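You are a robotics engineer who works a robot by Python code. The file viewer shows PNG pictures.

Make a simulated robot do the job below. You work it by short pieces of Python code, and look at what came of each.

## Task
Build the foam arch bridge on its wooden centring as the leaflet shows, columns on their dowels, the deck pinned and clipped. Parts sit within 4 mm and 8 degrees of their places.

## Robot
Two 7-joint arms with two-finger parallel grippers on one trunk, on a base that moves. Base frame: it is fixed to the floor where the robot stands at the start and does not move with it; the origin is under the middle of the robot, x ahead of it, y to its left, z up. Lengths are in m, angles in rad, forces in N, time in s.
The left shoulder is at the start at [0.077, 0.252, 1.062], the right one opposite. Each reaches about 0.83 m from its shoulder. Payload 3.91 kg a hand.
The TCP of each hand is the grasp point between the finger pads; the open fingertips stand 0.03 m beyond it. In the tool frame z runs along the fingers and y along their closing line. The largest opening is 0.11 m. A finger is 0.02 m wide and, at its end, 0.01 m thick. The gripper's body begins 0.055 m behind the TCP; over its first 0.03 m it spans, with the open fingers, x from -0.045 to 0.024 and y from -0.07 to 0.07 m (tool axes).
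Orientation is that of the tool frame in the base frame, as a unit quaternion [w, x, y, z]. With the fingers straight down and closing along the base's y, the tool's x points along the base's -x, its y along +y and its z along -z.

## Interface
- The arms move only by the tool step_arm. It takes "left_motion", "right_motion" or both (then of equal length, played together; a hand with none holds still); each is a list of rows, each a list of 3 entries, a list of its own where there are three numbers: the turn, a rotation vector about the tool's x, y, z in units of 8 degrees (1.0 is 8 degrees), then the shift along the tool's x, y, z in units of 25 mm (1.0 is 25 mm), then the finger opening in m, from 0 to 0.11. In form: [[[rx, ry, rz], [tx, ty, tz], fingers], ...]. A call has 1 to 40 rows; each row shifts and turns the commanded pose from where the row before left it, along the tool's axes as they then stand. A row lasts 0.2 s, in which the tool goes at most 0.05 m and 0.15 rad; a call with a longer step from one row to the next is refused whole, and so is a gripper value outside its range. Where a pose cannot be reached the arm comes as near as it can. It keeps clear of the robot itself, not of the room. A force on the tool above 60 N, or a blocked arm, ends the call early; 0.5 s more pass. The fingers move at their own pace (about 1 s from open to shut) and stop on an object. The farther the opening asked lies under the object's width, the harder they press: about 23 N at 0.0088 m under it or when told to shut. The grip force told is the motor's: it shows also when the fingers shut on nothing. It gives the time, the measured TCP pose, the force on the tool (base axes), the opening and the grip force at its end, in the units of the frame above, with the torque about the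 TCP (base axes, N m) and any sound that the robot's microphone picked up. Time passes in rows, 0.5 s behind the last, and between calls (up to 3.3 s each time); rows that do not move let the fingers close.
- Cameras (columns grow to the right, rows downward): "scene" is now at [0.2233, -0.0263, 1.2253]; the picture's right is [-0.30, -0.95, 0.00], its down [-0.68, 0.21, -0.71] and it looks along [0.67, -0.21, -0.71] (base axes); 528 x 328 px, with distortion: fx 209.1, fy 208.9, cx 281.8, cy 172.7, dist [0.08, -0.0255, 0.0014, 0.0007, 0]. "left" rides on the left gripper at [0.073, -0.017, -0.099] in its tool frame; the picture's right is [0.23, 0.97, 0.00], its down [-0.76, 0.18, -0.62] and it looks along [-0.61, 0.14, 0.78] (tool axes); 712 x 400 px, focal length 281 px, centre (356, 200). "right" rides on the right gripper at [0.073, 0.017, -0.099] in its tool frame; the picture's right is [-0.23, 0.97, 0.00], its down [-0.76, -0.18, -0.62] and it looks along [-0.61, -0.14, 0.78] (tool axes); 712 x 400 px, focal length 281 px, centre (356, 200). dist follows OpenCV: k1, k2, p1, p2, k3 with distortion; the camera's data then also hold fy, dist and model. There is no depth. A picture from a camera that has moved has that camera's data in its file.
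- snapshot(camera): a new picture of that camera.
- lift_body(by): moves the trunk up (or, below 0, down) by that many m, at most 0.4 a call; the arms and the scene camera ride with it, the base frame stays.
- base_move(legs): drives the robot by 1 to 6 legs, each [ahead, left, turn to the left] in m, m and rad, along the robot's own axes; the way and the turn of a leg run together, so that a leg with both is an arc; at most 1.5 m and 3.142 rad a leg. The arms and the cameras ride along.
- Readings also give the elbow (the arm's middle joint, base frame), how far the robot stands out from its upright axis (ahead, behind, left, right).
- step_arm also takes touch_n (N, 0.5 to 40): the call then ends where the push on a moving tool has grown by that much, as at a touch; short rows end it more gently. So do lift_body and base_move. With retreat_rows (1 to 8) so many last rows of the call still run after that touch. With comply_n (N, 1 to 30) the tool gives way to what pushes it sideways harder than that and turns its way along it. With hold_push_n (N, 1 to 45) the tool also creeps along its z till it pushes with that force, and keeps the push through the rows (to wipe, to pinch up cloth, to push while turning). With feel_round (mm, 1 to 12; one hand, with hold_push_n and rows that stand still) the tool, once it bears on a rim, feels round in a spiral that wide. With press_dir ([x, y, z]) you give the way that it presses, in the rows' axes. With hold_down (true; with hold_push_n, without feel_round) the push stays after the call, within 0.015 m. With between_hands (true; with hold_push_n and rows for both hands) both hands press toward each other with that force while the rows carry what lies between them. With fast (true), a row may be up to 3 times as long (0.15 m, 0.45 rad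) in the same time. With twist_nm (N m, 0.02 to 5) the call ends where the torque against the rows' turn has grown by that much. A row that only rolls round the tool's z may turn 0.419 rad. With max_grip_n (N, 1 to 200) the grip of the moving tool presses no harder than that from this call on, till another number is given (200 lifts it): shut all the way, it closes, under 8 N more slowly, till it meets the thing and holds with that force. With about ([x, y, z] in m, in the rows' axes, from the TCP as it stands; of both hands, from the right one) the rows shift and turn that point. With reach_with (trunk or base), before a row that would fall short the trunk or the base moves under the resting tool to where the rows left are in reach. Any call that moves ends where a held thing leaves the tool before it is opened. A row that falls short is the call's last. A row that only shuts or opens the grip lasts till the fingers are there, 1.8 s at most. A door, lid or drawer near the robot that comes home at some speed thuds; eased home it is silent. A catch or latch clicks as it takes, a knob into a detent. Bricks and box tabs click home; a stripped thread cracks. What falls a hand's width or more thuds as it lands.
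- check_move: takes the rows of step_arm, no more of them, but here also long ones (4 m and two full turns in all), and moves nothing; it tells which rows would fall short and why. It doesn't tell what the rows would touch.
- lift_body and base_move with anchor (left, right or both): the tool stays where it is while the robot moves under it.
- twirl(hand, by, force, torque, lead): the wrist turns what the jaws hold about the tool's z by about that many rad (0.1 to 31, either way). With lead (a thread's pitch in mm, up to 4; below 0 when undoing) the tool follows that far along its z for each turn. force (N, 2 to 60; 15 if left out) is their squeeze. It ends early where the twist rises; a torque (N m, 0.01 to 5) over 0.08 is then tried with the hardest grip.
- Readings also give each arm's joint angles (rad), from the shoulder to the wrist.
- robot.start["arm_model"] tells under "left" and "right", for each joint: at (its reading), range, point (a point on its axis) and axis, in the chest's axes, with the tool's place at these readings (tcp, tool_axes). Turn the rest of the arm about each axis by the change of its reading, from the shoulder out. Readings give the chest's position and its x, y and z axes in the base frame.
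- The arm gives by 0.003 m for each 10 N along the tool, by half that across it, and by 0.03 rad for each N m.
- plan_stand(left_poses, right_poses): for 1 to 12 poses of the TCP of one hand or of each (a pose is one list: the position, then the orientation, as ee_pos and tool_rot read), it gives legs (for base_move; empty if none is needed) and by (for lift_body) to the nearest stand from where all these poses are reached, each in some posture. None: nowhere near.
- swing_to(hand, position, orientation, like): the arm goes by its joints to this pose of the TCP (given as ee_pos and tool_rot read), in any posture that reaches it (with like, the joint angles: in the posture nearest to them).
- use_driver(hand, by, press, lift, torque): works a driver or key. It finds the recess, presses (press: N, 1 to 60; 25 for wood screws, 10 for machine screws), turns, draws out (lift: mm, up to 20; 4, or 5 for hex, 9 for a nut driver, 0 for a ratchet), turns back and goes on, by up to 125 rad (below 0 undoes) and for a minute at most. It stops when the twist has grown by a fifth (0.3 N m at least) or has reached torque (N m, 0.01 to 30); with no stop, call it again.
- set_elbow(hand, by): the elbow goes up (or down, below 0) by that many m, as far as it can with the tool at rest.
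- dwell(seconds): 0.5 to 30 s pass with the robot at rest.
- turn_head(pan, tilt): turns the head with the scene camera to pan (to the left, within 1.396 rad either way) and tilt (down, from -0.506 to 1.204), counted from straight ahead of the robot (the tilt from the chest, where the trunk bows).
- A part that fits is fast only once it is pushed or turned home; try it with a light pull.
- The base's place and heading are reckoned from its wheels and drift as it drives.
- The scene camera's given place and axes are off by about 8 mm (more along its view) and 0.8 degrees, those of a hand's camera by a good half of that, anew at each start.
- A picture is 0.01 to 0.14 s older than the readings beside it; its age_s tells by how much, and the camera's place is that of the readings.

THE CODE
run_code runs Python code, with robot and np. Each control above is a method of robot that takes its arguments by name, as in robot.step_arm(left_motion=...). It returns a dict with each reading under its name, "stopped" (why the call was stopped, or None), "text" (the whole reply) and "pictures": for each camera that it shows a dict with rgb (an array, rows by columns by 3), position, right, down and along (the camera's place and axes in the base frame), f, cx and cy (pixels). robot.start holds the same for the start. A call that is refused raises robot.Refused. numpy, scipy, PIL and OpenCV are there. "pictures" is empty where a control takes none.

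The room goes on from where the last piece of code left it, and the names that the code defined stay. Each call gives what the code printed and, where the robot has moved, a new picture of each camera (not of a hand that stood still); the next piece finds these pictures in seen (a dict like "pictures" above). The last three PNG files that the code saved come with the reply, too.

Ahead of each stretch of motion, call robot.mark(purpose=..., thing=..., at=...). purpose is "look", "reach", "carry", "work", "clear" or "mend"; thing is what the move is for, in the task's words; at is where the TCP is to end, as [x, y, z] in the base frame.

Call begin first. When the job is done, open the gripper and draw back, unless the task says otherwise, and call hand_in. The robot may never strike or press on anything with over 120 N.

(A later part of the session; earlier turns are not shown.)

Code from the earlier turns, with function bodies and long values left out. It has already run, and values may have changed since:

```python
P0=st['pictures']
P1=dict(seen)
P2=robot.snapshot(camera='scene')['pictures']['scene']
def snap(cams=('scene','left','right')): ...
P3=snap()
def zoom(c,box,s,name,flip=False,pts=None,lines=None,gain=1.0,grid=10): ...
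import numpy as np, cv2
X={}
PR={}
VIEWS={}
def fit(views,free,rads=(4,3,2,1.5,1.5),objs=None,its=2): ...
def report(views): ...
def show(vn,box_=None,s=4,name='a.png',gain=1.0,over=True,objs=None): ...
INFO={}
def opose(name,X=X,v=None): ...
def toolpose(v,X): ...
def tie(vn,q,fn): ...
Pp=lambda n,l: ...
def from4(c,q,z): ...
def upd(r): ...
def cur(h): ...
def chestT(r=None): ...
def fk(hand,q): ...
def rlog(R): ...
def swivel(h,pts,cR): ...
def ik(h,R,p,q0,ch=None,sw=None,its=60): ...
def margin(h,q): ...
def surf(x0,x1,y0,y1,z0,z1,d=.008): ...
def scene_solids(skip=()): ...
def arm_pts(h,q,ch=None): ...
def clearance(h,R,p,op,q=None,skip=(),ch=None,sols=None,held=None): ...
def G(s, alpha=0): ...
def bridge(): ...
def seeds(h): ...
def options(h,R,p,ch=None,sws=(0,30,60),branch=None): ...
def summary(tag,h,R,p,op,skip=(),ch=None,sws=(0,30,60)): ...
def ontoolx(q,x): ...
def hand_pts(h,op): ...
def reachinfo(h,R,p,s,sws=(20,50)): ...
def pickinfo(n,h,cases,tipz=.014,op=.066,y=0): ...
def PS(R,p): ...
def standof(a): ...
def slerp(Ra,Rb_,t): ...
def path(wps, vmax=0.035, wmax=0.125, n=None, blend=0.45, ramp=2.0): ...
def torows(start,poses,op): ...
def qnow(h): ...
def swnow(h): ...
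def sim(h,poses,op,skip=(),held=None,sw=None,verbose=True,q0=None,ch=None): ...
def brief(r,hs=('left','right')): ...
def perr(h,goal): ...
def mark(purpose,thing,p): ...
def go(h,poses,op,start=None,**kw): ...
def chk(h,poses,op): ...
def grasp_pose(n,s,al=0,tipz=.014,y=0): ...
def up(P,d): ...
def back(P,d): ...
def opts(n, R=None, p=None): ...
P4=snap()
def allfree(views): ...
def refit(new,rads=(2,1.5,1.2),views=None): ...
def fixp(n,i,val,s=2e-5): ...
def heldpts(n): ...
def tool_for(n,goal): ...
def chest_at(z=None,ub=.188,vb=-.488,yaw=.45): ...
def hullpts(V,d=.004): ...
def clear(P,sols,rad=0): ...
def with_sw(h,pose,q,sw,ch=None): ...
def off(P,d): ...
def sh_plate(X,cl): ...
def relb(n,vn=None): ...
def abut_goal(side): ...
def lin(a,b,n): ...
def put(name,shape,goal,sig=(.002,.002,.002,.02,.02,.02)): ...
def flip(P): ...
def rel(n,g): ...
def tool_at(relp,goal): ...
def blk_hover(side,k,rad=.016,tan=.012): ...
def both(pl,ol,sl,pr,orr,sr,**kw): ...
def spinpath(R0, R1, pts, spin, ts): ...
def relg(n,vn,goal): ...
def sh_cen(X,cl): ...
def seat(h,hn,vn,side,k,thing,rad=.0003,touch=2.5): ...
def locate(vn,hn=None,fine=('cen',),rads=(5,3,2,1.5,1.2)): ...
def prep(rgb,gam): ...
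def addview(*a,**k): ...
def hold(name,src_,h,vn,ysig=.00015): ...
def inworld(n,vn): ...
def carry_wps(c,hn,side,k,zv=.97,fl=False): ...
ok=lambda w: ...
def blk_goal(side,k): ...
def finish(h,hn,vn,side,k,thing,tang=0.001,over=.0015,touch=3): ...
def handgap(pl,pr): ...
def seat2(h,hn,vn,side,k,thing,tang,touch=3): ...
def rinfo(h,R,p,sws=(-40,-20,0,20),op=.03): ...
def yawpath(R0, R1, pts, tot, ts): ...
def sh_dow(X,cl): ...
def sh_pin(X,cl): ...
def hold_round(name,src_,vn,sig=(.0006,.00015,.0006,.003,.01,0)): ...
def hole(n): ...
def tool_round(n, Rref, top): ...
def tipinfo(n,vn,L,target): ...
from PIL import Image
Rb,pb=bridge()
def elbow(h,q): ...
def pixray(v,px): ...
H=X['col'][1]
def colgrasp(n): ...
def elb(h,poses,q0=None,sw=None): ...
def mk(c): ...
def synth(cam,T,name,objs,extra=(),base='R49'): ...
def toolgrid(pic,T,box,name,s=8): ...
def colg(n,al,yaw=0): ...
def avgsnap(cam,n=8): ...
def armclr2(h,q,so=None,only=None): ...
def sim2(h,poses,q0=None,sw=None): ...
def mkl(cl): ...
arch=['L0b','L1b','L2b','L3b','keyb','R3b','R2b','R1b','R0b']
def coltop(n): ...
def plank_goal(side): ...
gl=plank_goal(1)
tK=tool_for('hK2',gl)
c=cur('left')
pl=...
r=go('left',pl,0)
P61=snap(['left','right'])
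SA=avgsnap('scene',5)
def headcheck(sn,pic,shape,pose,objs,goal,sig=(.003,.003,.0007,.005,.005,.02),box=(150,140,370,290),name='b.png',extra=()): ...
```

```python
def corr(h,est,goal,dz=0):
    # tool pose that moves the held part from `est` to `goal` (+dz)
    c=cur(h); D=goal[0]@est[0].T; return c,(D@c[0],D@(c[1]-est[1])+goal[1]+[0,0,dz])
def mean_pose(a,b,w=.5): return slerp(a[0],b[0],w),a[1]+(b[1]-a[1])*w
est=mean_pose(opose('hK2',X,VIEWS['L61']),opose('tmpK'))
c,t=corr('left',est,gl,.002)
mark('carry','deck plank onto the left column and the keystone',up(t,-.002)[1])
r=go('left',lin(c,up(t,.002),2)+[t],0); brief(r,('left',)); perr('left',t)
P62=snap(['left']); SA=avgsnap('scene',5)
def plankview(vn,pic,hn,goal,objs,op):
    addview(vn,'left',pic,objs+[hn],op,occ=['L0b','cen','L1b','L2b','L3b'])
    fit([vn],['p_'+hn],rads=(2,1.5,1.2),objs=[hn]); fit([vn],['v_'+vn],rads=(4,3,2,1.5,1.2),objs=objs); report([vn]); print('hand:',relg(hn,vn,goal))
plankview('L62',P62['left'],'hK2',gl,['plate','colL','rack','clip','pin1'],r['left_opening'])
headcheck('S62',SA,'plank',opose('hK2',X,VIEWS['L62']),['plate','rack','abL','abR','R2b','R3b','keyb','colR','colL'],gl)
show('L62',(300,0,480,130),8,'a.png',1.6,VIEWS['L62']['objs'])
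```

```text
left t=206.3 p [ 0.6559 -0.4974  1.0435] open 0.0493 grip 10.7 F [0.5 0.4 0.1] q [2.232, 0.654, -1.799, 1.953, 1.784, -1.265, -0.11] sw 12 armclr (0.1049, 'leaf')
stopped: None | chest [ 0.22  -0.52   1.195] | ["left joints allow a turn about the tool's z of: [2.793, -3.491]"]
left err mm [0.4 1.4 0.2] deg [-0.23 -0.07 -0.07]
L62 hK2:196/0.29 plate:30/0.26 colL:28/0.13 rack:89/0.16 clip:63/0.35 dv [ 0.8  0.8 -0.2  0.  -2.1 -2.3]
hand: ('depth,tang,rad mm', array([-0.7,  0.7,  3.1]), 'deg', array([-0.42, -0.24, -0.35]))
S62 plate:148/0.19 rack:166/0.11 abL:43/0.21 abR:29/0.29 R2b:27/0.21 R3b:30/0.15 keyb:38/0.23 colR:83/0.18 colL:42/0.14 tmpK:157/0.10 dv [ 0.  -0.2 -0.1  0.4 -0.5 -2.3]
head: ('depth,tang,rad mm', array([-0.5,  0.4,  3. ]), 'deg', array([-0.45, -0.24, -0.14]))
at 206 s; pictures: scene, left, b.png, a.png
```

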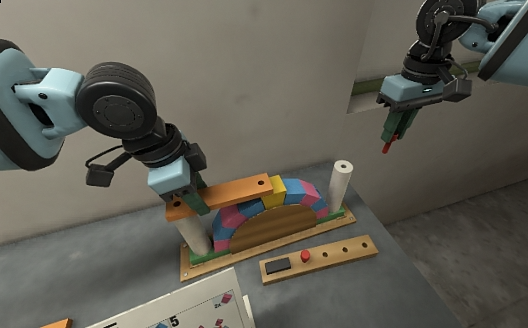

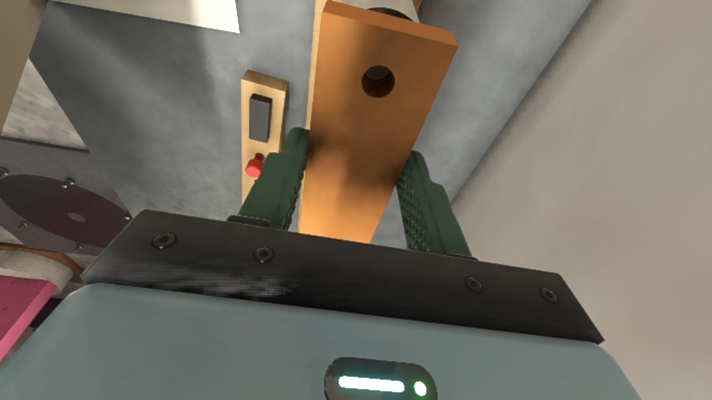

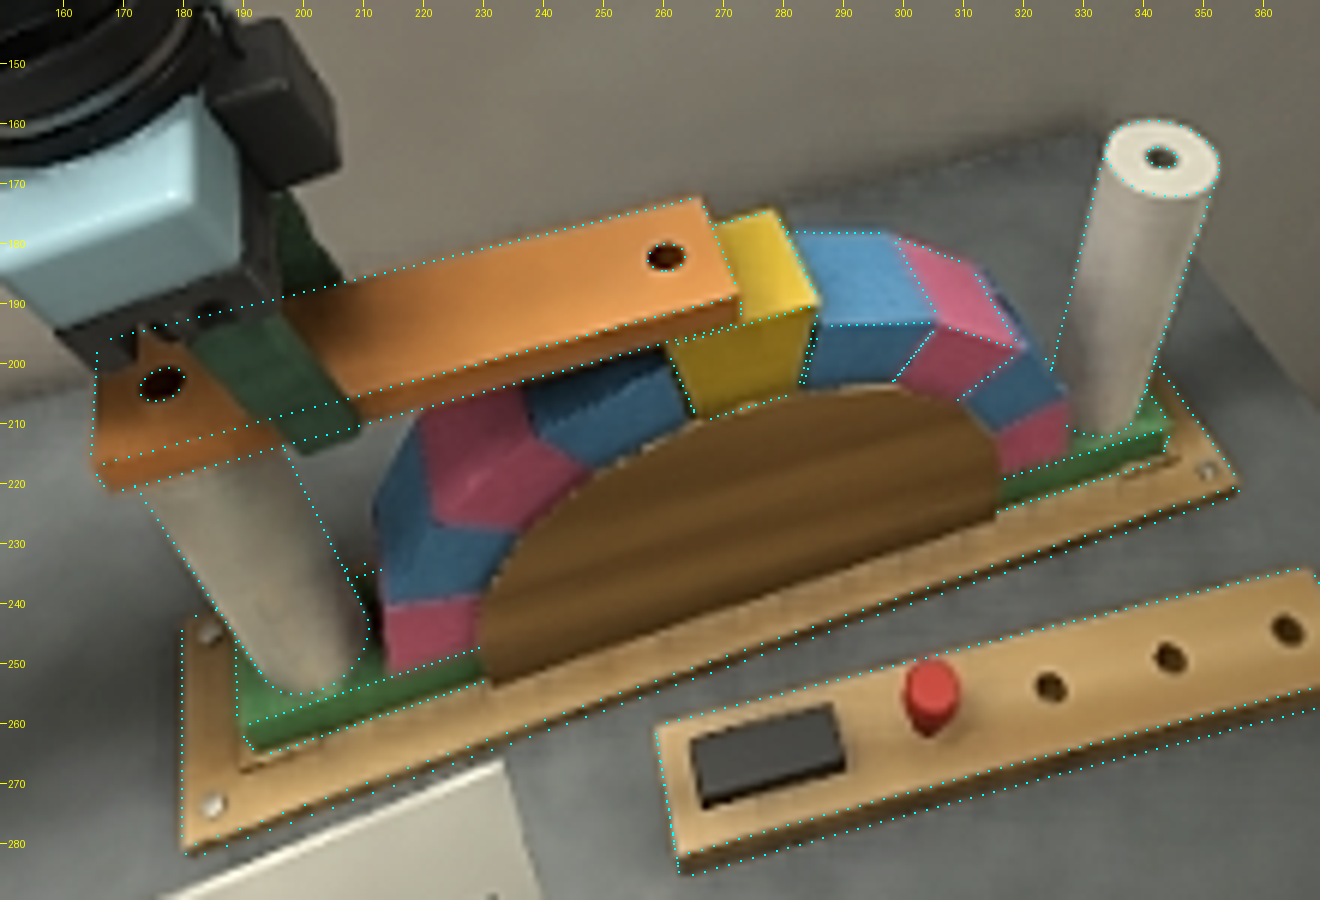

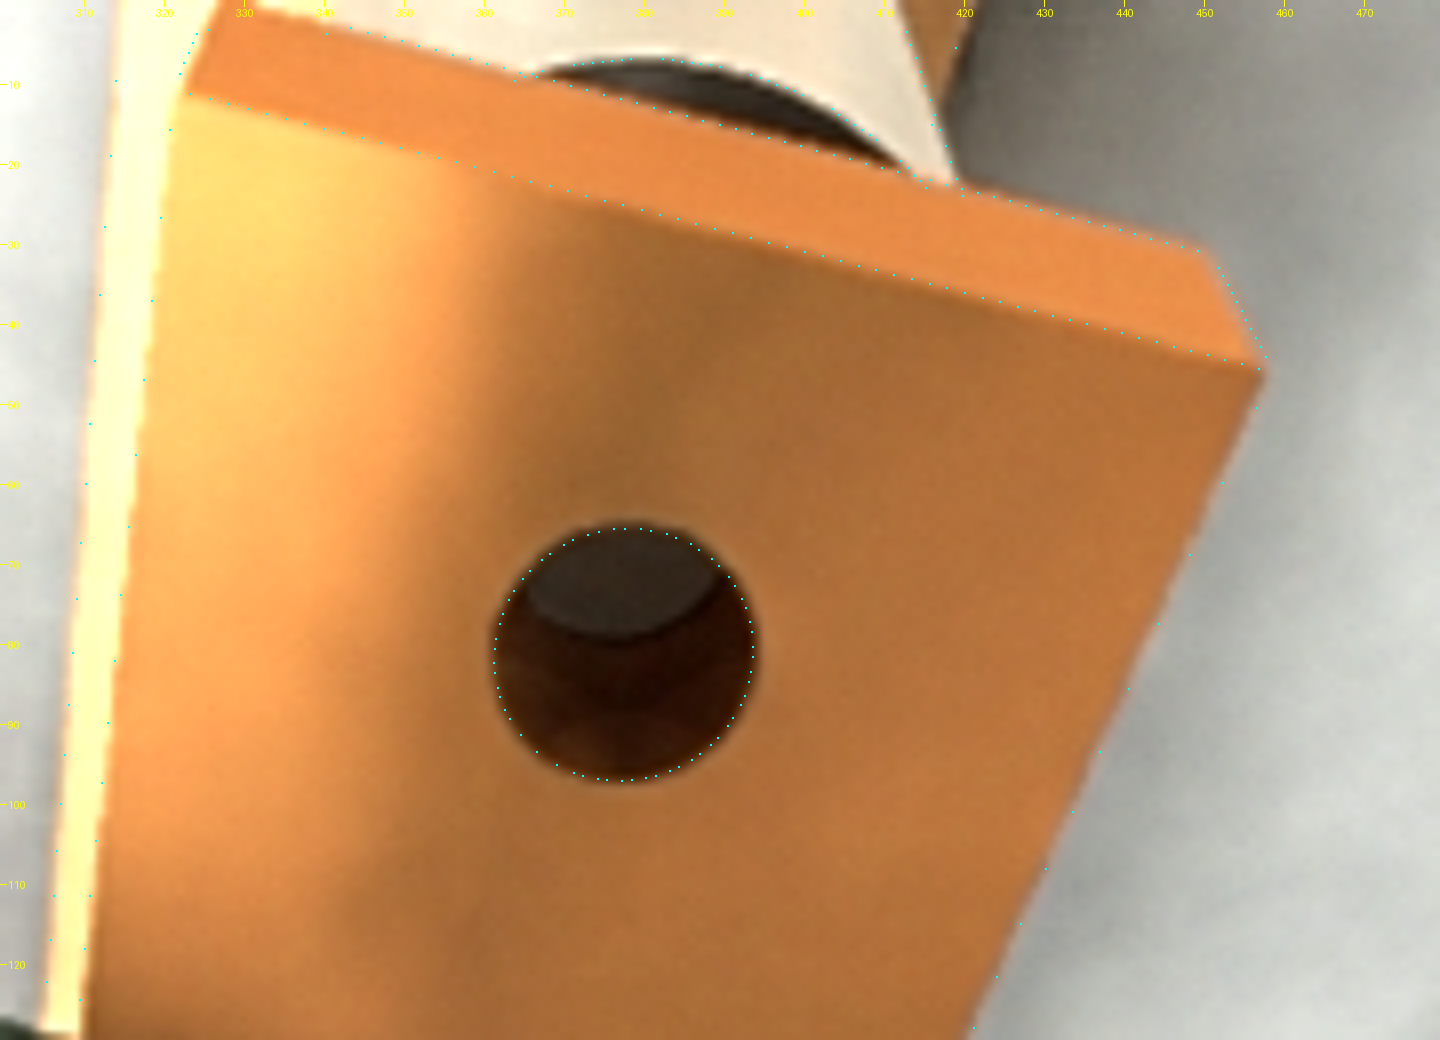

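```python
est=mean_pose(opose('hK2',X,VIEWS['L62']),opose('tmpK'))
half=mean_pose(est,gl,.6); half=(half[0],np.r_[half[1][:2],gl[1][2]])
c,t=corr('left',est,half,0)
mark('carry','deck plank onto the left column and the keystone',t[1])
r=go('left',lin(c,t,2)+[up(t,-.0015)],0,touch_n=2); brief(r,('left',)); perr('left',t)
P63=snap(['left']); SA=avgsnap('scene',5)
plankview('L63',P63['left'],'hK2',gl,['plate','colL','rack','clip','pin1'],r['left_opening'])
headcheck('S63',SA,'plank',opose('hK2',X,VIEWS['L63']),['plate','rack','abL','abR','R2b','R3b','keyb','colR','colL'],gl)
show('L63',(300,0,480,130),8,'a.png',1.6,VIEWS['L63']['objs'])
```

```text
left t=207.4 p [ 0.6557 -0.4982  1.0435] open 0.0493 grip 11.1 F [0.3 1.2 0.4] q [2.229, 0.653, -1.799, 1.953, 1.782, -1.264, -0.108] sw 12 armclr (0.1046, 'leaf')
stopped: stopped in row 3 (left hand): the force on the tool changed by as much as was asked; the commanded pose now lies on the row's line, as far along as the tool got | chest [ 0.22  -0.52   1.195] | ["left joints allow a turn about the tool's z of: [2.793, -3.491]", "stopped in row 3 (left hand): the force on the tool changed by as much as was asked; the commanded pose now lies on the row's line, as far along as the tool got"]
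left err mm [-0.6 -0.4  2.9] deg [-0.26 -0.14 -0.15]
L63 hK2:196/0.29 plate:27/0.15 colL:30/0.09 rack:90/0.15 clip:62/0.25 dv [-0.8 -0.8  0.2 -0.1 -2.6 -2.3]
hand: ('depth,tang,rad mm', array([-1.2, -0.4,  0.9]), 'deg', array([-0.26, -0.21, -0.24]))
S63 plate:149/0.19 rack:166/0.12 abL:44/0.23 abR:29/0.29 R2b:27/0.18 R3b:30/0.16 keyb:33/0.22 colR:83/0.14 colL:40/0.14 tmpK:158/0.10 dv [-0.  -0.2 -0.   0.5 -0.5 -2.5]
head: ('depth,tang,rad mm', array([-0.4, -0.1,  1. ]), 'deg', array([-0.27, -0.21, -0.09]))
at 207 s; pictures: scene, b.png, a.png
```

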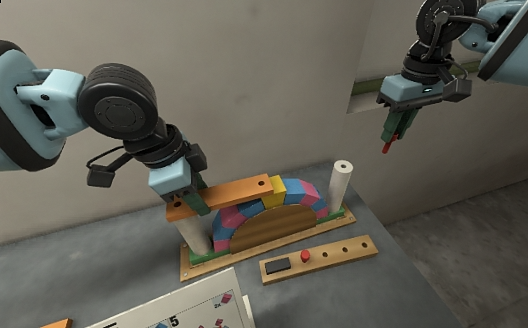

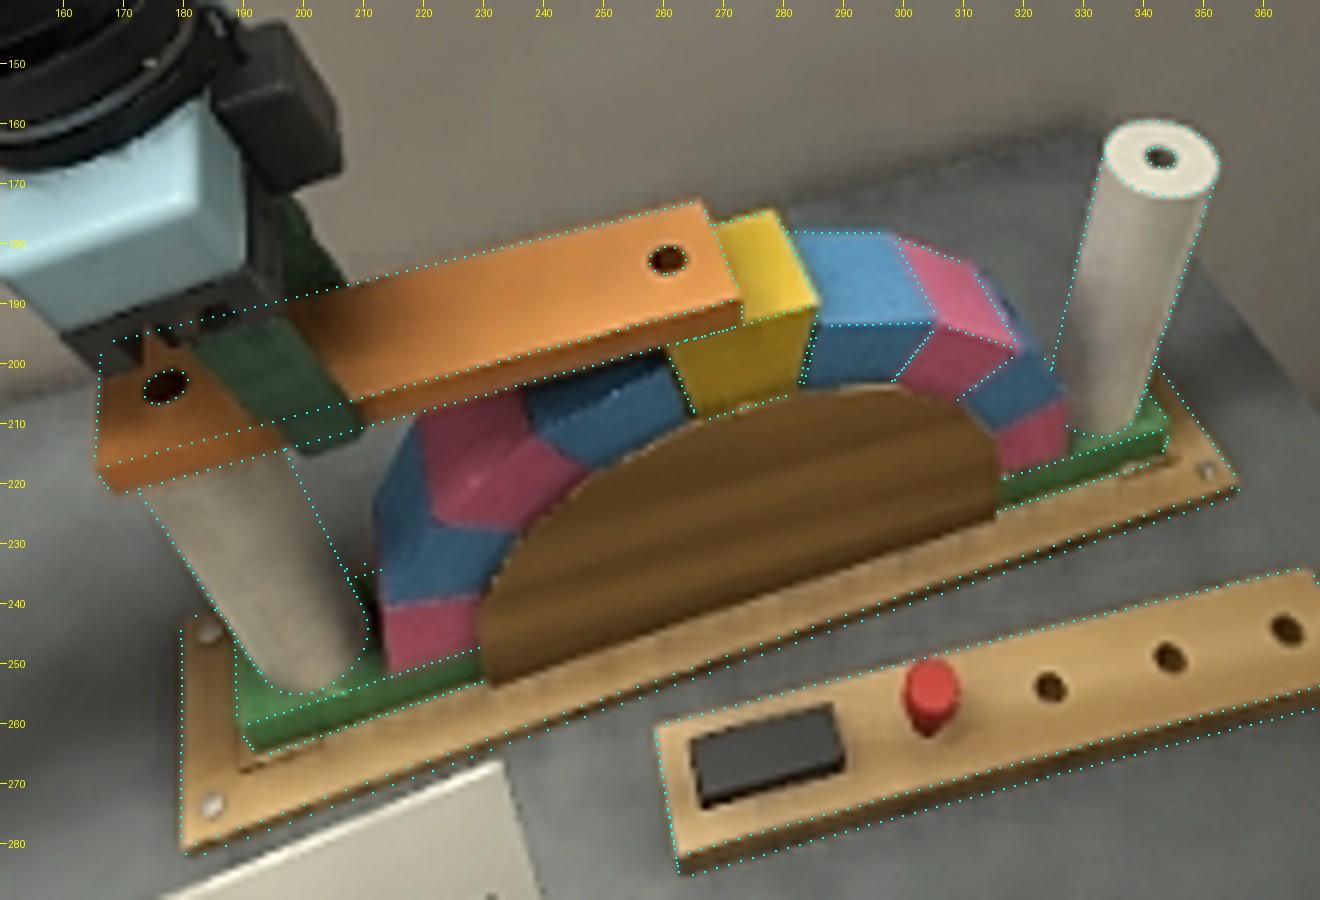

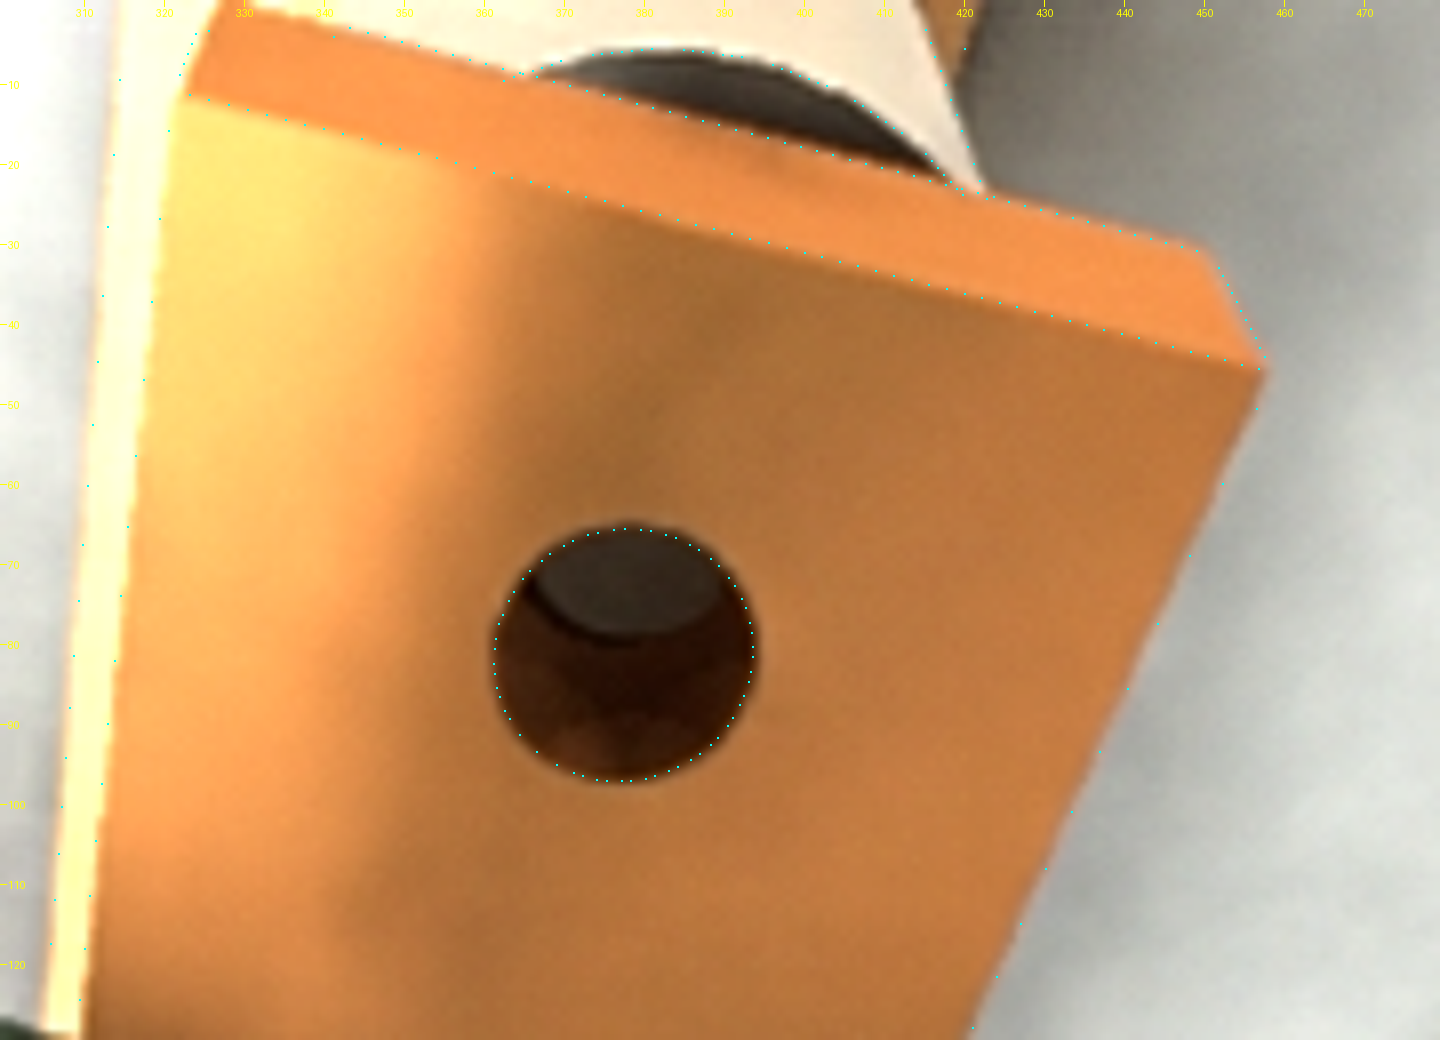

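```python
est=mean_pose(opose('hK2',X,VIEWS['L63']),opose('tmpK')); put('plankL','plank',est,sig=(.001,.001,.001,.005,.005,.01))
so=scene_solids(); 
for s_ in so:
    if s_[0] in ('device','rods','leaf','foot'): print(s_[0],[np.round(a,3) if np.size(a)<40 else np.shape(a) for a in s_[1:]])
cl=cur('left')
for al,y in ((8,.035),(15,.035)):
    gP=grasp_pose('plank1',1,al,.005,y)
    pl=path([cl,up(cl,.05),(slerp(cl[0],gP[0],.5),np.array([.63,-.22,1.06])),off(gP,[.015,-.01,.12]),up(gP,.045),gP],wmax=.14)
    w,q=sim('left',pl,0.07,skip=('plank1','plankL')); sim2('left',pl); sim2('left',pl[:-3])
    for sw in (0,10): sim2('left',pl,sw=sw)
print(chk('left',pl,.07))
for nm,P_ in (('P0',P0),('P1',P1),('P2',P2),('P3',P3)):
    try: print(nm,list(P_.keys()))
    except Exception as e: print(nm,e)
Image.fromarray(P1['scene']['rgb'] if 'scene' in P1 else P1['rgb']).resize((1584,984),Image.LANCZOS).save('a.png')
Image.fromarray(P4['left']['rgb']).resize((1424,800),Image.LANCZOS).save('b.png')
```

```text
leaf [(12, 4)]
foot [array([[ 0.005,  0.   , -1.   ,  0.798],
       [ 0.01 , -1.   , -0.003, -0.54 ],
       [ 0.944,  0.037,  0.327, -0.739],
       [-0.861, -0.029,  0.508, -0.137],
       [-0.86 , -0.031,  0.51 , -0.14 ],
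       [ 0.005,  0.   , -1.   ,  0.798],
       [-0.028,  1.   , -0.011,  0.141],
       [ 0.948,  0.043,  0.315, -0.728]])]
device [(12, 4)]
rods [(12, 4)]
left 21 rows sw None fing 3 table@20 body 61 foot@20 cam 90 device@19 arm 52 device@20 | ikerr 0.0002 end q [ 2.15  1.8  -2.26  1.88  1.51 -1.09 -1.29] swivel 15 minmargin j3 0.31
   arm2 upper 70 device@17 elbow 53 device@17 fore 57 device@20 cuff 32 device@20 wrist 91 leaf@18 sw 15 margin 0.31 [ 2.15  1.8  -2.26  1.88  1.51 -1.09 -1.29] elbow [0.318 0.054 1.158]
   arm2 upper 70 device@17 elbow 53 device@17 fore 78 device@17 cuff 55 device@17 wrist 96 leaf@17 sw 5 margin 0.33 [ 2.2   1.88 -2.07  1.96  1.54 -1.33 -1.27] elbow [0.298 0.055 1.155]
   arm2 upper 30 device@20 elbow 13 device@20 fore 42 device@20 cuff 26 device@20 wrist 91 leaf@18 sw 0 margin 0.00 [ 2.62  1.97 -2.54  1.88  1.37 -1.32 -1.32] elbow [0.293 0.044 1.098]
   arm2 upper 55 device@20 elbow 38 device@20 fore 53 device@20 cuff 28 device@20 wrist 91 leaf@18 sw 10 margin 0.00 [ 2.37  1.86 -2.41  1.88  1.46 -1.17 -1.29] elbow [0.307 0.052 1.136]
left 21 rows sw None fing 2 table@20 body 70 foot@20 cam 84 device@19 arm 36 device@20 | ikerr 0.0002 end q [ 2.16  1.82 -2.27  1.8   1.69 -1.07 -1.45] swivel 16 minmargin j3 0.30
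   arm2 upper 70 device@17 elbow 53 device@17 fore 44 device@20 cuff 18 device@20 wrist 96 device@19 sw 16 margin 0.30 [ 2.16  1.82 -2.27  1.8   1.69 -1.07 -1.45] elbow [0.314 0.054 1.156]
   arm2 upper 70 device@17 elbow 53 device@17 fore 67 device@17 cuff 43 device@17 wrist 109 device@17 sw 5 margin 0.33 [ 2.19  1.89 -2.07  1.88  1.68 -1.3  -1.39] elbow [0.294 0.055 1.154]
   arm2 upper 29 device@20 elbow 12 device@20 fore 36 device@20 cuff 11 device@20 wrist 96 device@19 sw 0 margin 0.00 [ 2.63  1.98 -2.52  1.8   1.51 -1.3  -1.44] elbow [0.29  0.043 1.095]
   arm2 upper 52 device@20 elbow 35 device@20 fore 39 device@20 cuff 13 device@20 wrist 96 device@19 sw 10 margin 0.00 [ 2.39  1.88 -2.41  1.8   1.61 -1.16 -1.44] elbow [0.303 0.052 1.133]
every row is in reach
P0 ['scene', 'right', 'left']
P1 ['scene', 'right', 'left']
P2 ['position', 'right', 'down', 'along', 'f', 'cx', 'cy', 'fy', 'dist', 'model', 'age_s', 'rgb']
P3 ['scene', 'left', 'right']
at 207 s; pictures: scene, a.png, b.png
```

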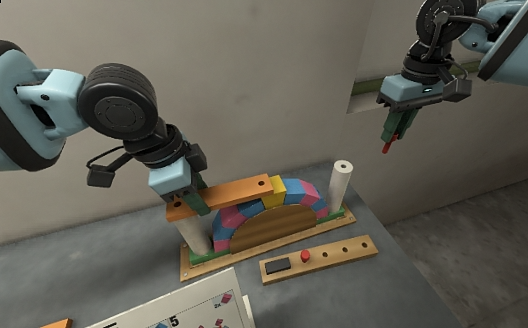

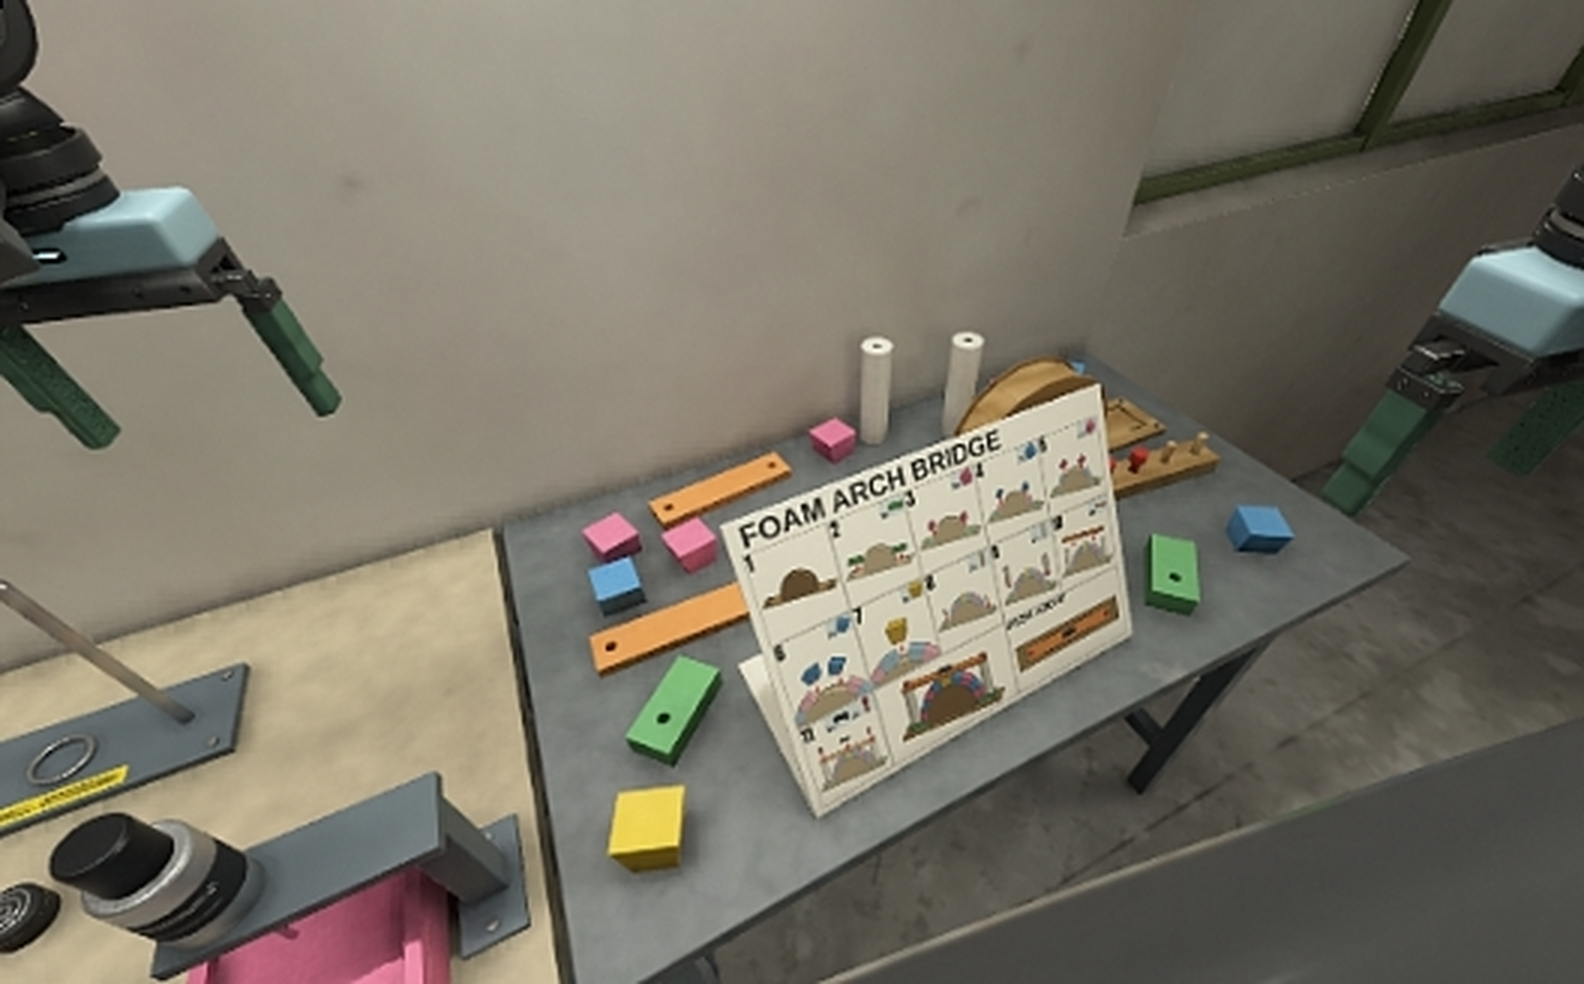

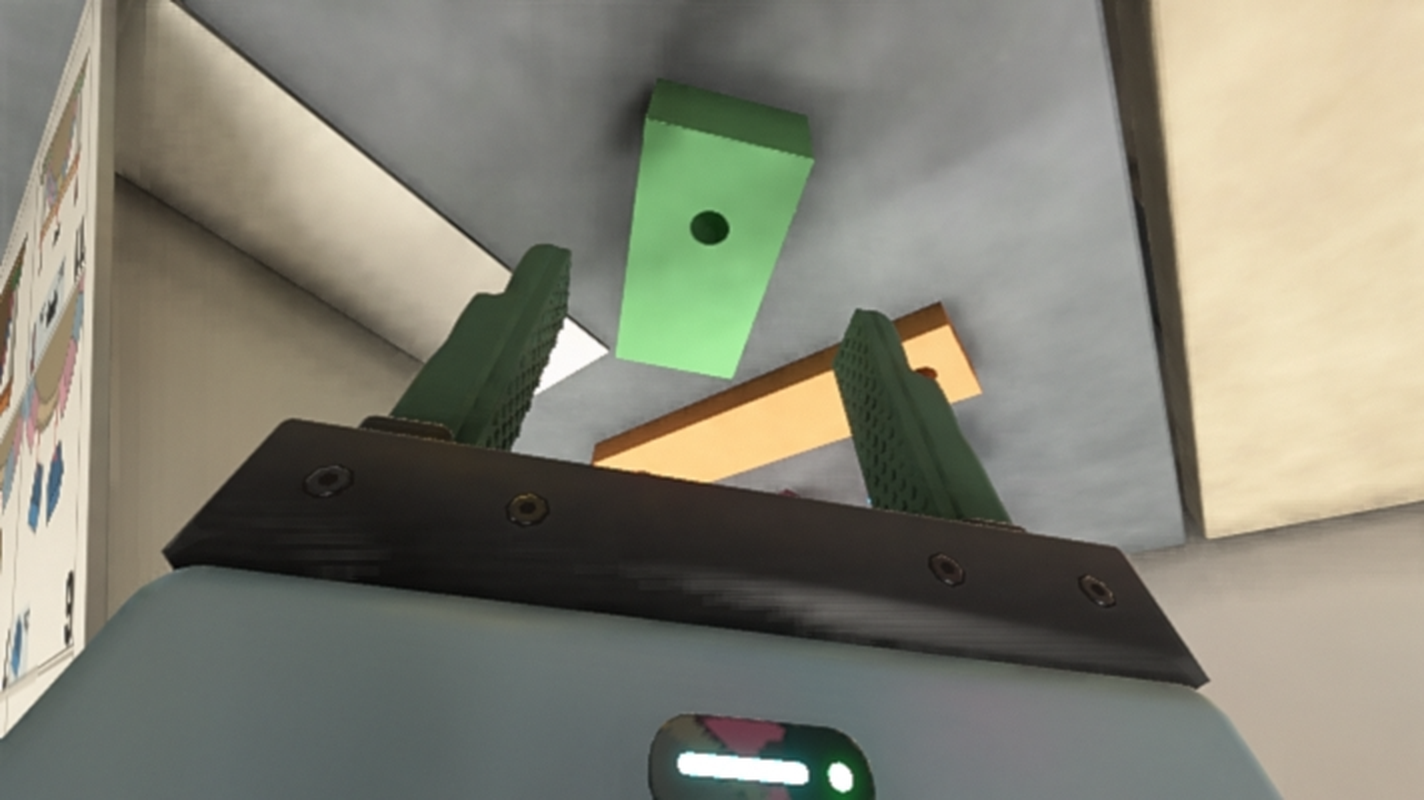

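```python
gP=grasp_pose('plank1',1,8,.005,.035)
mark('clear','left deck plank',up(cur('left'),.05)[1])
r=go('left',[cur('left')],0.07)
cl=cur('left')
pl=path([cl,up(cl,.055),(slerp(cl[0],gP[0],.5),np.array([.63,-.22,1.06])),off(gP,[.015,-.01,.13]),up(gP,.045)],wmax=.14)
mark('reach','deck plank',gP[1])
r=go('left',pl,0.07); brief(r,('left',)); perr('left',pl[-1]); print(armclr2('left',qnow('left')))
P64=snap(['left']); SA=avgsnap('scene',5)
addview('L64','left',P64['left'],['plank1'],r['left_opening'])
fit(['L64'],['v_L64'],rads=(5,3,2,1.5,1.2)); report(['L64'])
show('L64',(0,0,712,300),2,'a.png',1.1,['plank1'])
headcheck('S64',SA,'plank',opose('plankL'),['plate','rack','abL','abR','R2b','R3b','keyb','colR','colL'],gl) if not INFO['plankL'].update(gone=True) else 0
INFO['plankL']['gone']=False
sl=toolpose(VIEWS['L64'],X); pl=path([sl,up(gP,.018),gP],vmax=.018); w,q=sim('left',pl,0.07); sim2('left',pl)
```

```text
left t=212.4 p [ 0.5851 -0.0437  0.8798] open 0.0705 grip 0.0 F [1.7 0.3 0. ] q [2.145, 1.873, -2.087, 1.955, 1.527, -1.253, -1.276] sw 8 armclr (0.067, 'leaf')
stopped: None | chest [ 0.221 -0.521  1.193] | ["left joints allow a turn about the tool's z of: [1.745, -4.189]"]
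left err mm [-0.9 -2.2  0.9] deg [ 0.11  0.07 -0.07]
{'upper': (0.0729, 'device'), 'elbow': (0.0559, 'device'), 'fore': (0.0722, 'device'), 'cuff': (0.0487, 'device'), 'wrist': (0.0889, 'leaf')}
L64 plank1:150/0.11 dv [ 0.1 -0.6  0.6 -0.3 -0.4 -0.6]
S64 plate:150/0.16 rack:167/0.11 abL:43/0.15 abR:28/0.23 R2b:27/0.28 R3b:30/0.13 keyb:38/0.20 colR:85/0.13 colL:46/0.10 tmpK:171/0.08 dv [-0.  -0.3  0.   0.4 -0.6 -2.1]
head: ('depth,tang,rad mm', array([-0.6, -0.3,  1. ]), 'deg', array([-0.29, -0.2 ,  0.15]))
left 5 rows sw None fing 3 table@4 body 61 foot@4 cam 89 device@0 arm 53 device@4 | ikerr 0.0001 end q [ 2.12  1.8  -2.22  1.88  1.52 -1.09 -1.29] swivel 16 minmargin j3 0.34
   arm2 upper 73 device@0 elbow 56 device@0 fore 58 device@4 cuff 33 device@4 wrist 88 leaf@0 sw 16 margin 0.34 [ 2.12  1.8  -2.22  1.88  1.52 -1.09 -1.29] elbow [0.318 0.053 1.159]
at 212 s; pictures: scene, left, a.png, b.png
```

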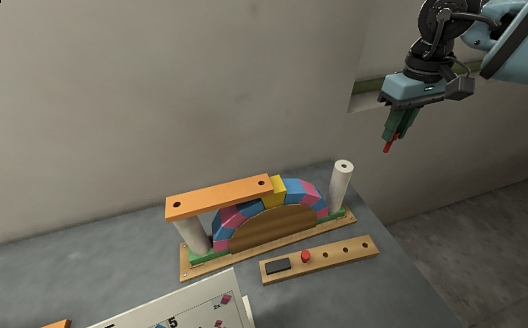

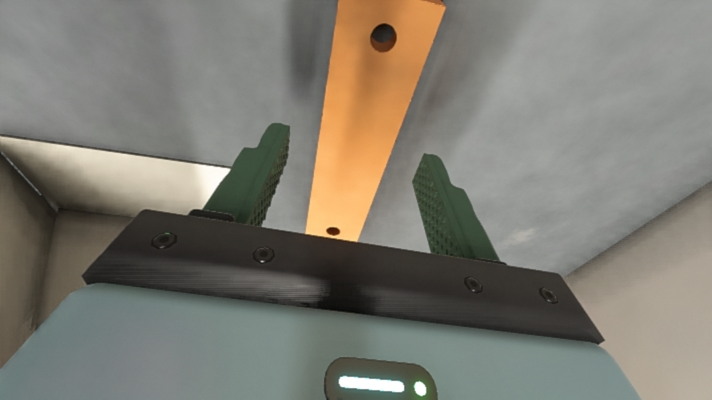

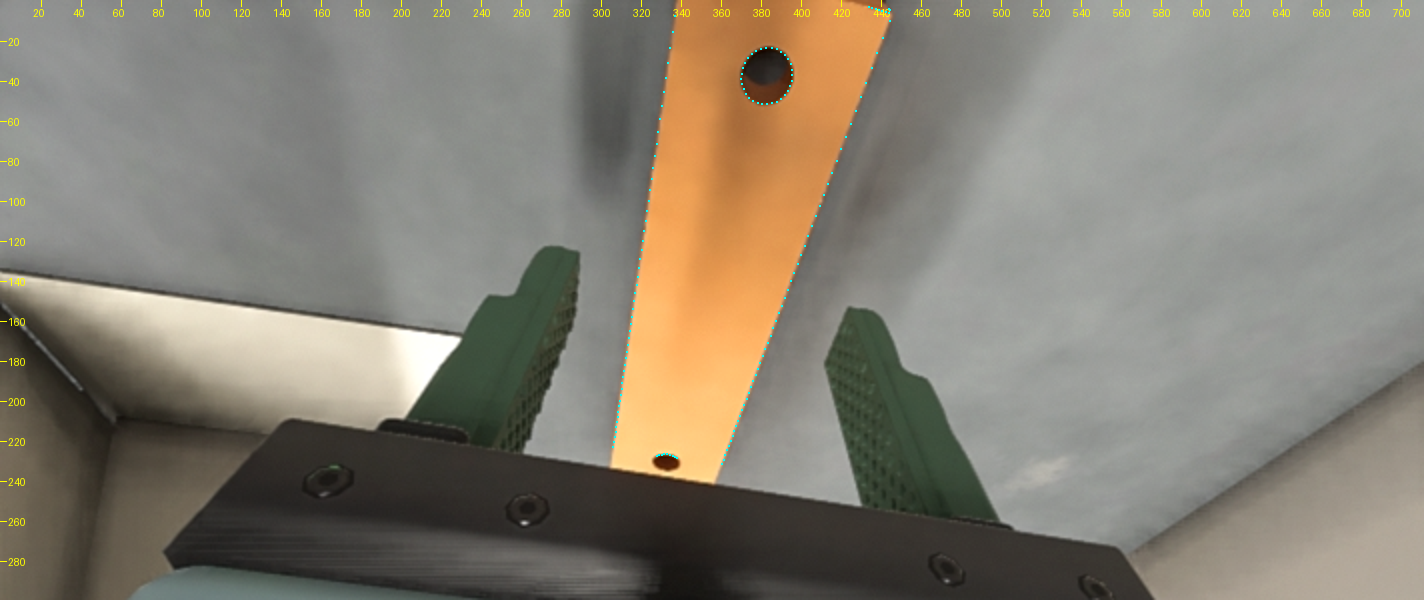

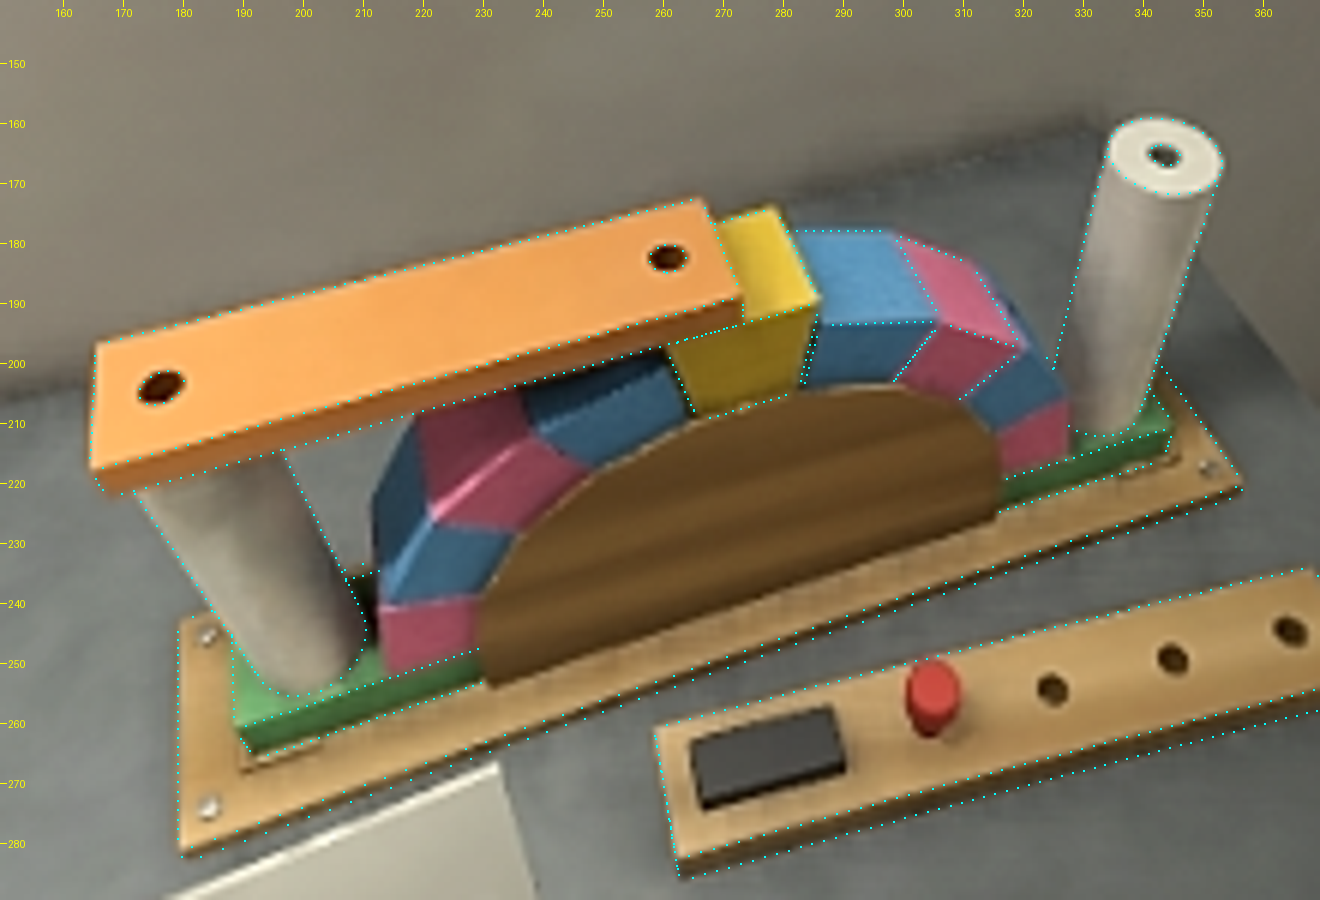

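```python
put('plankL','plank',mean_pose(opose('plankL'),opose('tmpK')),sig=(.001,.001,.001,.005,.005,.01))
gP=grasp_pose('plank1',1,7,.0045,.053)
pl=path([sl,up(gP,.016),gP],vmax=.018); w,q=sim('left',pl,0.07); sim2('left',pl)
mark('reach','deck plank',gP[1])
r=go('left',pl+[gP],[0.07]*(len(pl)-1)+[0.062,0],start=sl); brief(r,('left',)); perr('left',gP)
P65=snap(['left'])
addview('L65','left',P65['left'],['plank1'],r['left_opening'])
hold('hK1','plank1','left','L65'); VIEWS['L65']['objs']=['hK1']
PR['p_hK1'][1][:]=[.002,.0003,.0015,.003,.006,.003]
fit(['L65'],['p_hK1'],rads=(6,4,3,2,1.5,1.2)); report(['L65']); inworld('hK1','L65')
show('L65',(260,0,500,250),4,'a.png',1.1,['hK1'])
H=X['col'][1]
def plank_goal(side):
    ct=coltop('colL' if side>0 else 'colR'); Rl_,pl_=opose('plankL'); kc=pl_+Rl_@[0,-.0825-.04,0]
    d=ct[:2]-kc[:2]; d/=np.linalg.norm(d); ey=np.r_[d,0]*side; zk=1.006; ey[2]=side*(ct[2]-zk)/.135; ey/=np.linalg.norm(ey); ex=np.cross(ey,[0,0,1.]); ex/=np.linalg.norm(ex)
    R=np.array([ex,ey,np.cross(ex,ey)]).T; print('hole span mm',1000*np.linalg.norm(ct[:2]-kc[:2])); return R,ct-side*.0825*ey
gr=plank_goal(-1); print(gr); tK=tool_for('hK1',gr); c=cur('left')
pl=path([c,off(c,[.01,0,.07]),(slerp(c[0],tK[0],.5),np.array([.635,-.12,1.105])),off(tK,[0,.06,.06]),off(tK,[0,-.004,.04]),off(tK,[0,-.005,.018])],wmax=.12,vmax=.04)
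w,q=sim('left',pl[1:],0.05,held=heldpts('hK1')); sim2('left',pl); print(handgap(pl,[cur('right')]*len(pl))); print(chk('left',pl,0))
```

```text
left 5 rows sw None fing 3 table@4 body 70 foot@0 cam 84 device@3 arm 45 device@4 | ikerr 0.0001 end q [ 2.12  1.81 -2.21  1.84  1.52 -1.1  -1.33] swivel 16 minmargin j3 0.35
   arm2 upper 73 device@0 elbow 56 device@0 fore 52 device@4 cuff 26 device@4 wrist 89 leaf@0 sw 16 margin 0.35 [ 2.12  1.81 -2.21  1.84  1.52 -1.1  -1.33] elbow [0.315 0.053 1.159]
left t=214.6 p [ 0.5871 -0.023   0.8327] open 0.0492 grip 10.3 F [0.3 0.2 0. ] q [2.054, 1.787, -2.182, 1.827, 1.539, -1.07, -1.326] sw 18 armclr (0.0473, 'device')
stopped: None | chest [ 0.22  -0.52   1.197] | ["left joints allow a turn about the tool's z of: [1.571, -4.189]"]
left err mm [ 1.   1.1 -0.7] deg [0.19 0.24 0.15]
L65 hK1:180/0.18 dv [0. 0. 0. 0. 0. 0.]
hK1 world [ 0.5862 -0.081   0.7987] [-0.43  0.3  -0.03] in hand [-53.1  -0.2  39.9  -0.3  -0.5   4.3]
hole span mm 163.52657695390144
(array([[ 1.    , -0.0056, -0.    ],
       [ 0.0056,  1.    ,  0.0071],
       [-0.    , -0.0071,  1.    ]]), array([ 0.6543, -0.7438,  1.0064]))
left 23 rows sw None fing 21 keyb@22 body 81 leaf@3 cam 90 device@0 held 4 plankL@22 arm 58 device@0 | ikerr 0.0001 end q [ 2.15  0.05 -1.68  1.37  1.8  -1.39 -0.04] swivel 11 minmargin j6 0.26
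   arm2 upper 81 device@2 elbow 64 device@2 fore 56 device@0 cuff 31 device@0 wrist 105 device@0 sw 11 margin 0.26 [ 2.15  0.05 -1.68  1.37  1.8  -1.39 -0.04] elbow [ 0.61  -0.362  1.256]
0.1364641243289238
every row is in reach
at 215 s; pictures: scene, left, a.png
```

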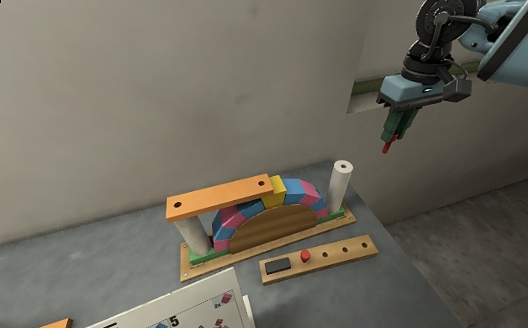

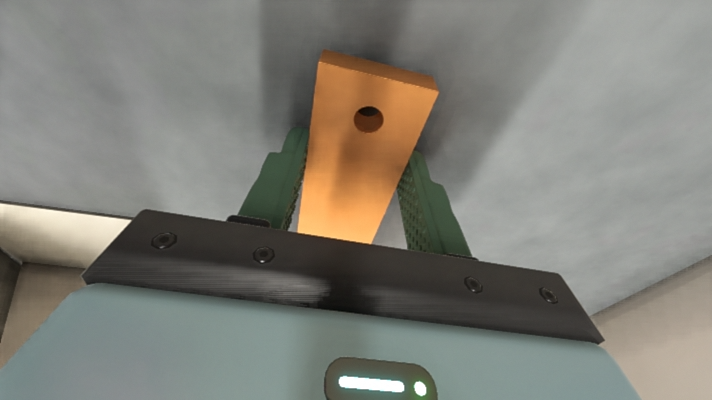

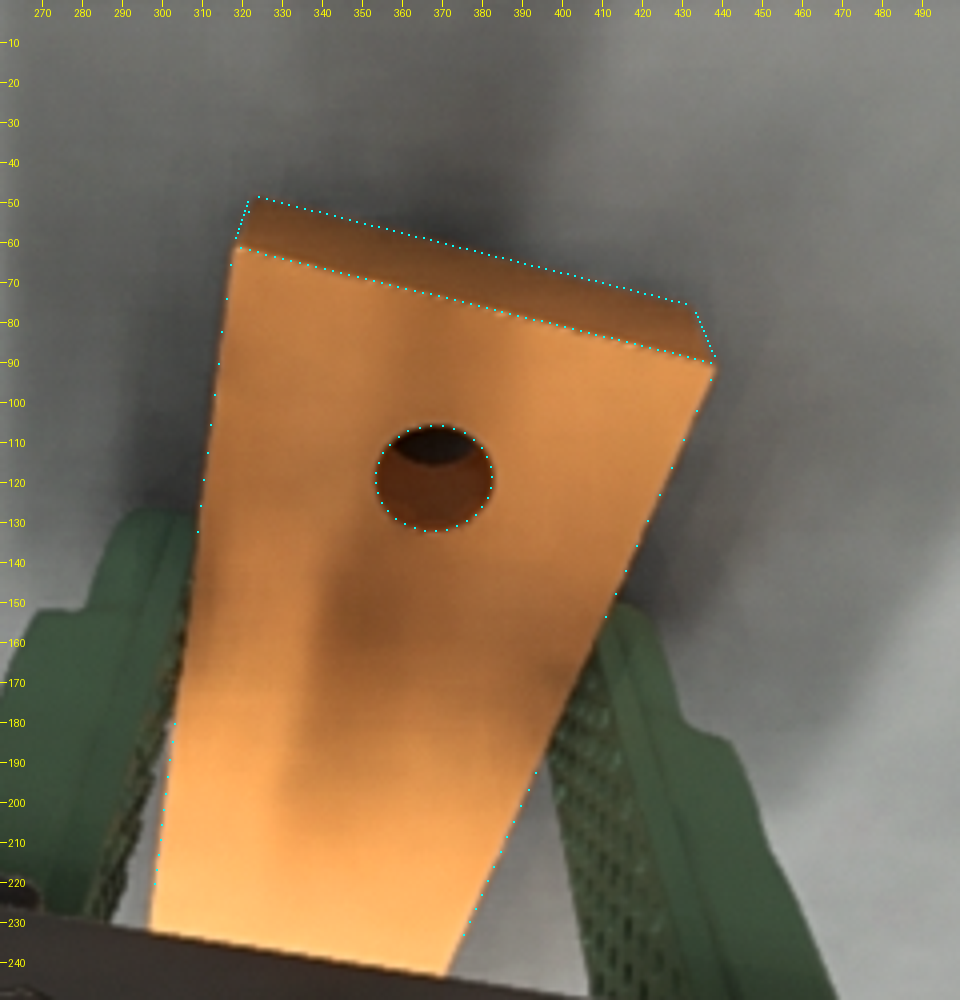

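```python
gr=(gr[0],gr[1]+[0,-.001,0]); tK=tool_for('hK1',gr)
pl=path([c,off(c,[.01,0,.07]),(slerp(c[0],tK[0],.5),np.array([.635,-.12,1.105])),off(tK,[0,.06,.06]),off(tK,[0,-.004,.042]),off(tK,[0,-.004,.019])],wmax=.12,vmax=.04)
mark('carry','deck plank onto the right column and the keystone',tK[1])
r=go('left',pl,0); brief(r,('left',)); perr('left',pl[-1])
P66=snap(['left','right']); SA=avgsnap('scene',5)
Image.fromarray(SA['rgb']).resize((1584,984),Image.LANCZOS).save('s.png')
addview('L66','left',P66['left'],['plankL','rack','plate','pin1','keyb','hK1'],r['left_opening'],occ=['cen'])
fit(['L66'],['p_hK1'],rads=(3,2,1.5,1.2),objs=['hK1']); fit(['L66'],['v_L66'],rads=(6,4,3,2,1.5,1.2),objs=['plankL','rack']); report(['L66']); print('hand:',relg('hK1','L66',gr))
show('L66',(200,0,560,250),4,'a.png',1.1,VIEWS['L66']['objs'])
zoom(P66['right'],(330,0,712,200),4,'b.png',1.0)
```

```text
left t=219.9 p [ 0.6547 -0.6899  1.0618] open 0.0492 grip 11.0 F [ 0.7  0.4 -0.2] q [2.157, 0.056, -1.674, 1.377, 1.806, -1.398, -0.042] sw 11 armclr (0.1016, 'leaf')
stopped: None | chest [ 0.22  -0.522  1.196] | ["left joints allow a turn about the tool's z of: [2.967, -3.142]"]
left err mm [0.8 1.1 3.5] deg [-0.18 -0.13 -0.31]
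L66 hK1:178/0.27 plankL:59/0.16 rack:99/0.11 dv [ 0.2  0.4 -0.  -0.2 -0.6 -1.2]
hand: ('depth,tang,rad mm', array([ 0.1, -3.8, 20.8]), 'deg', array([ 0.07, -0.05, -0.11]))
at 220 s; pictures: scene, left, s.png, a.png, b.png
```

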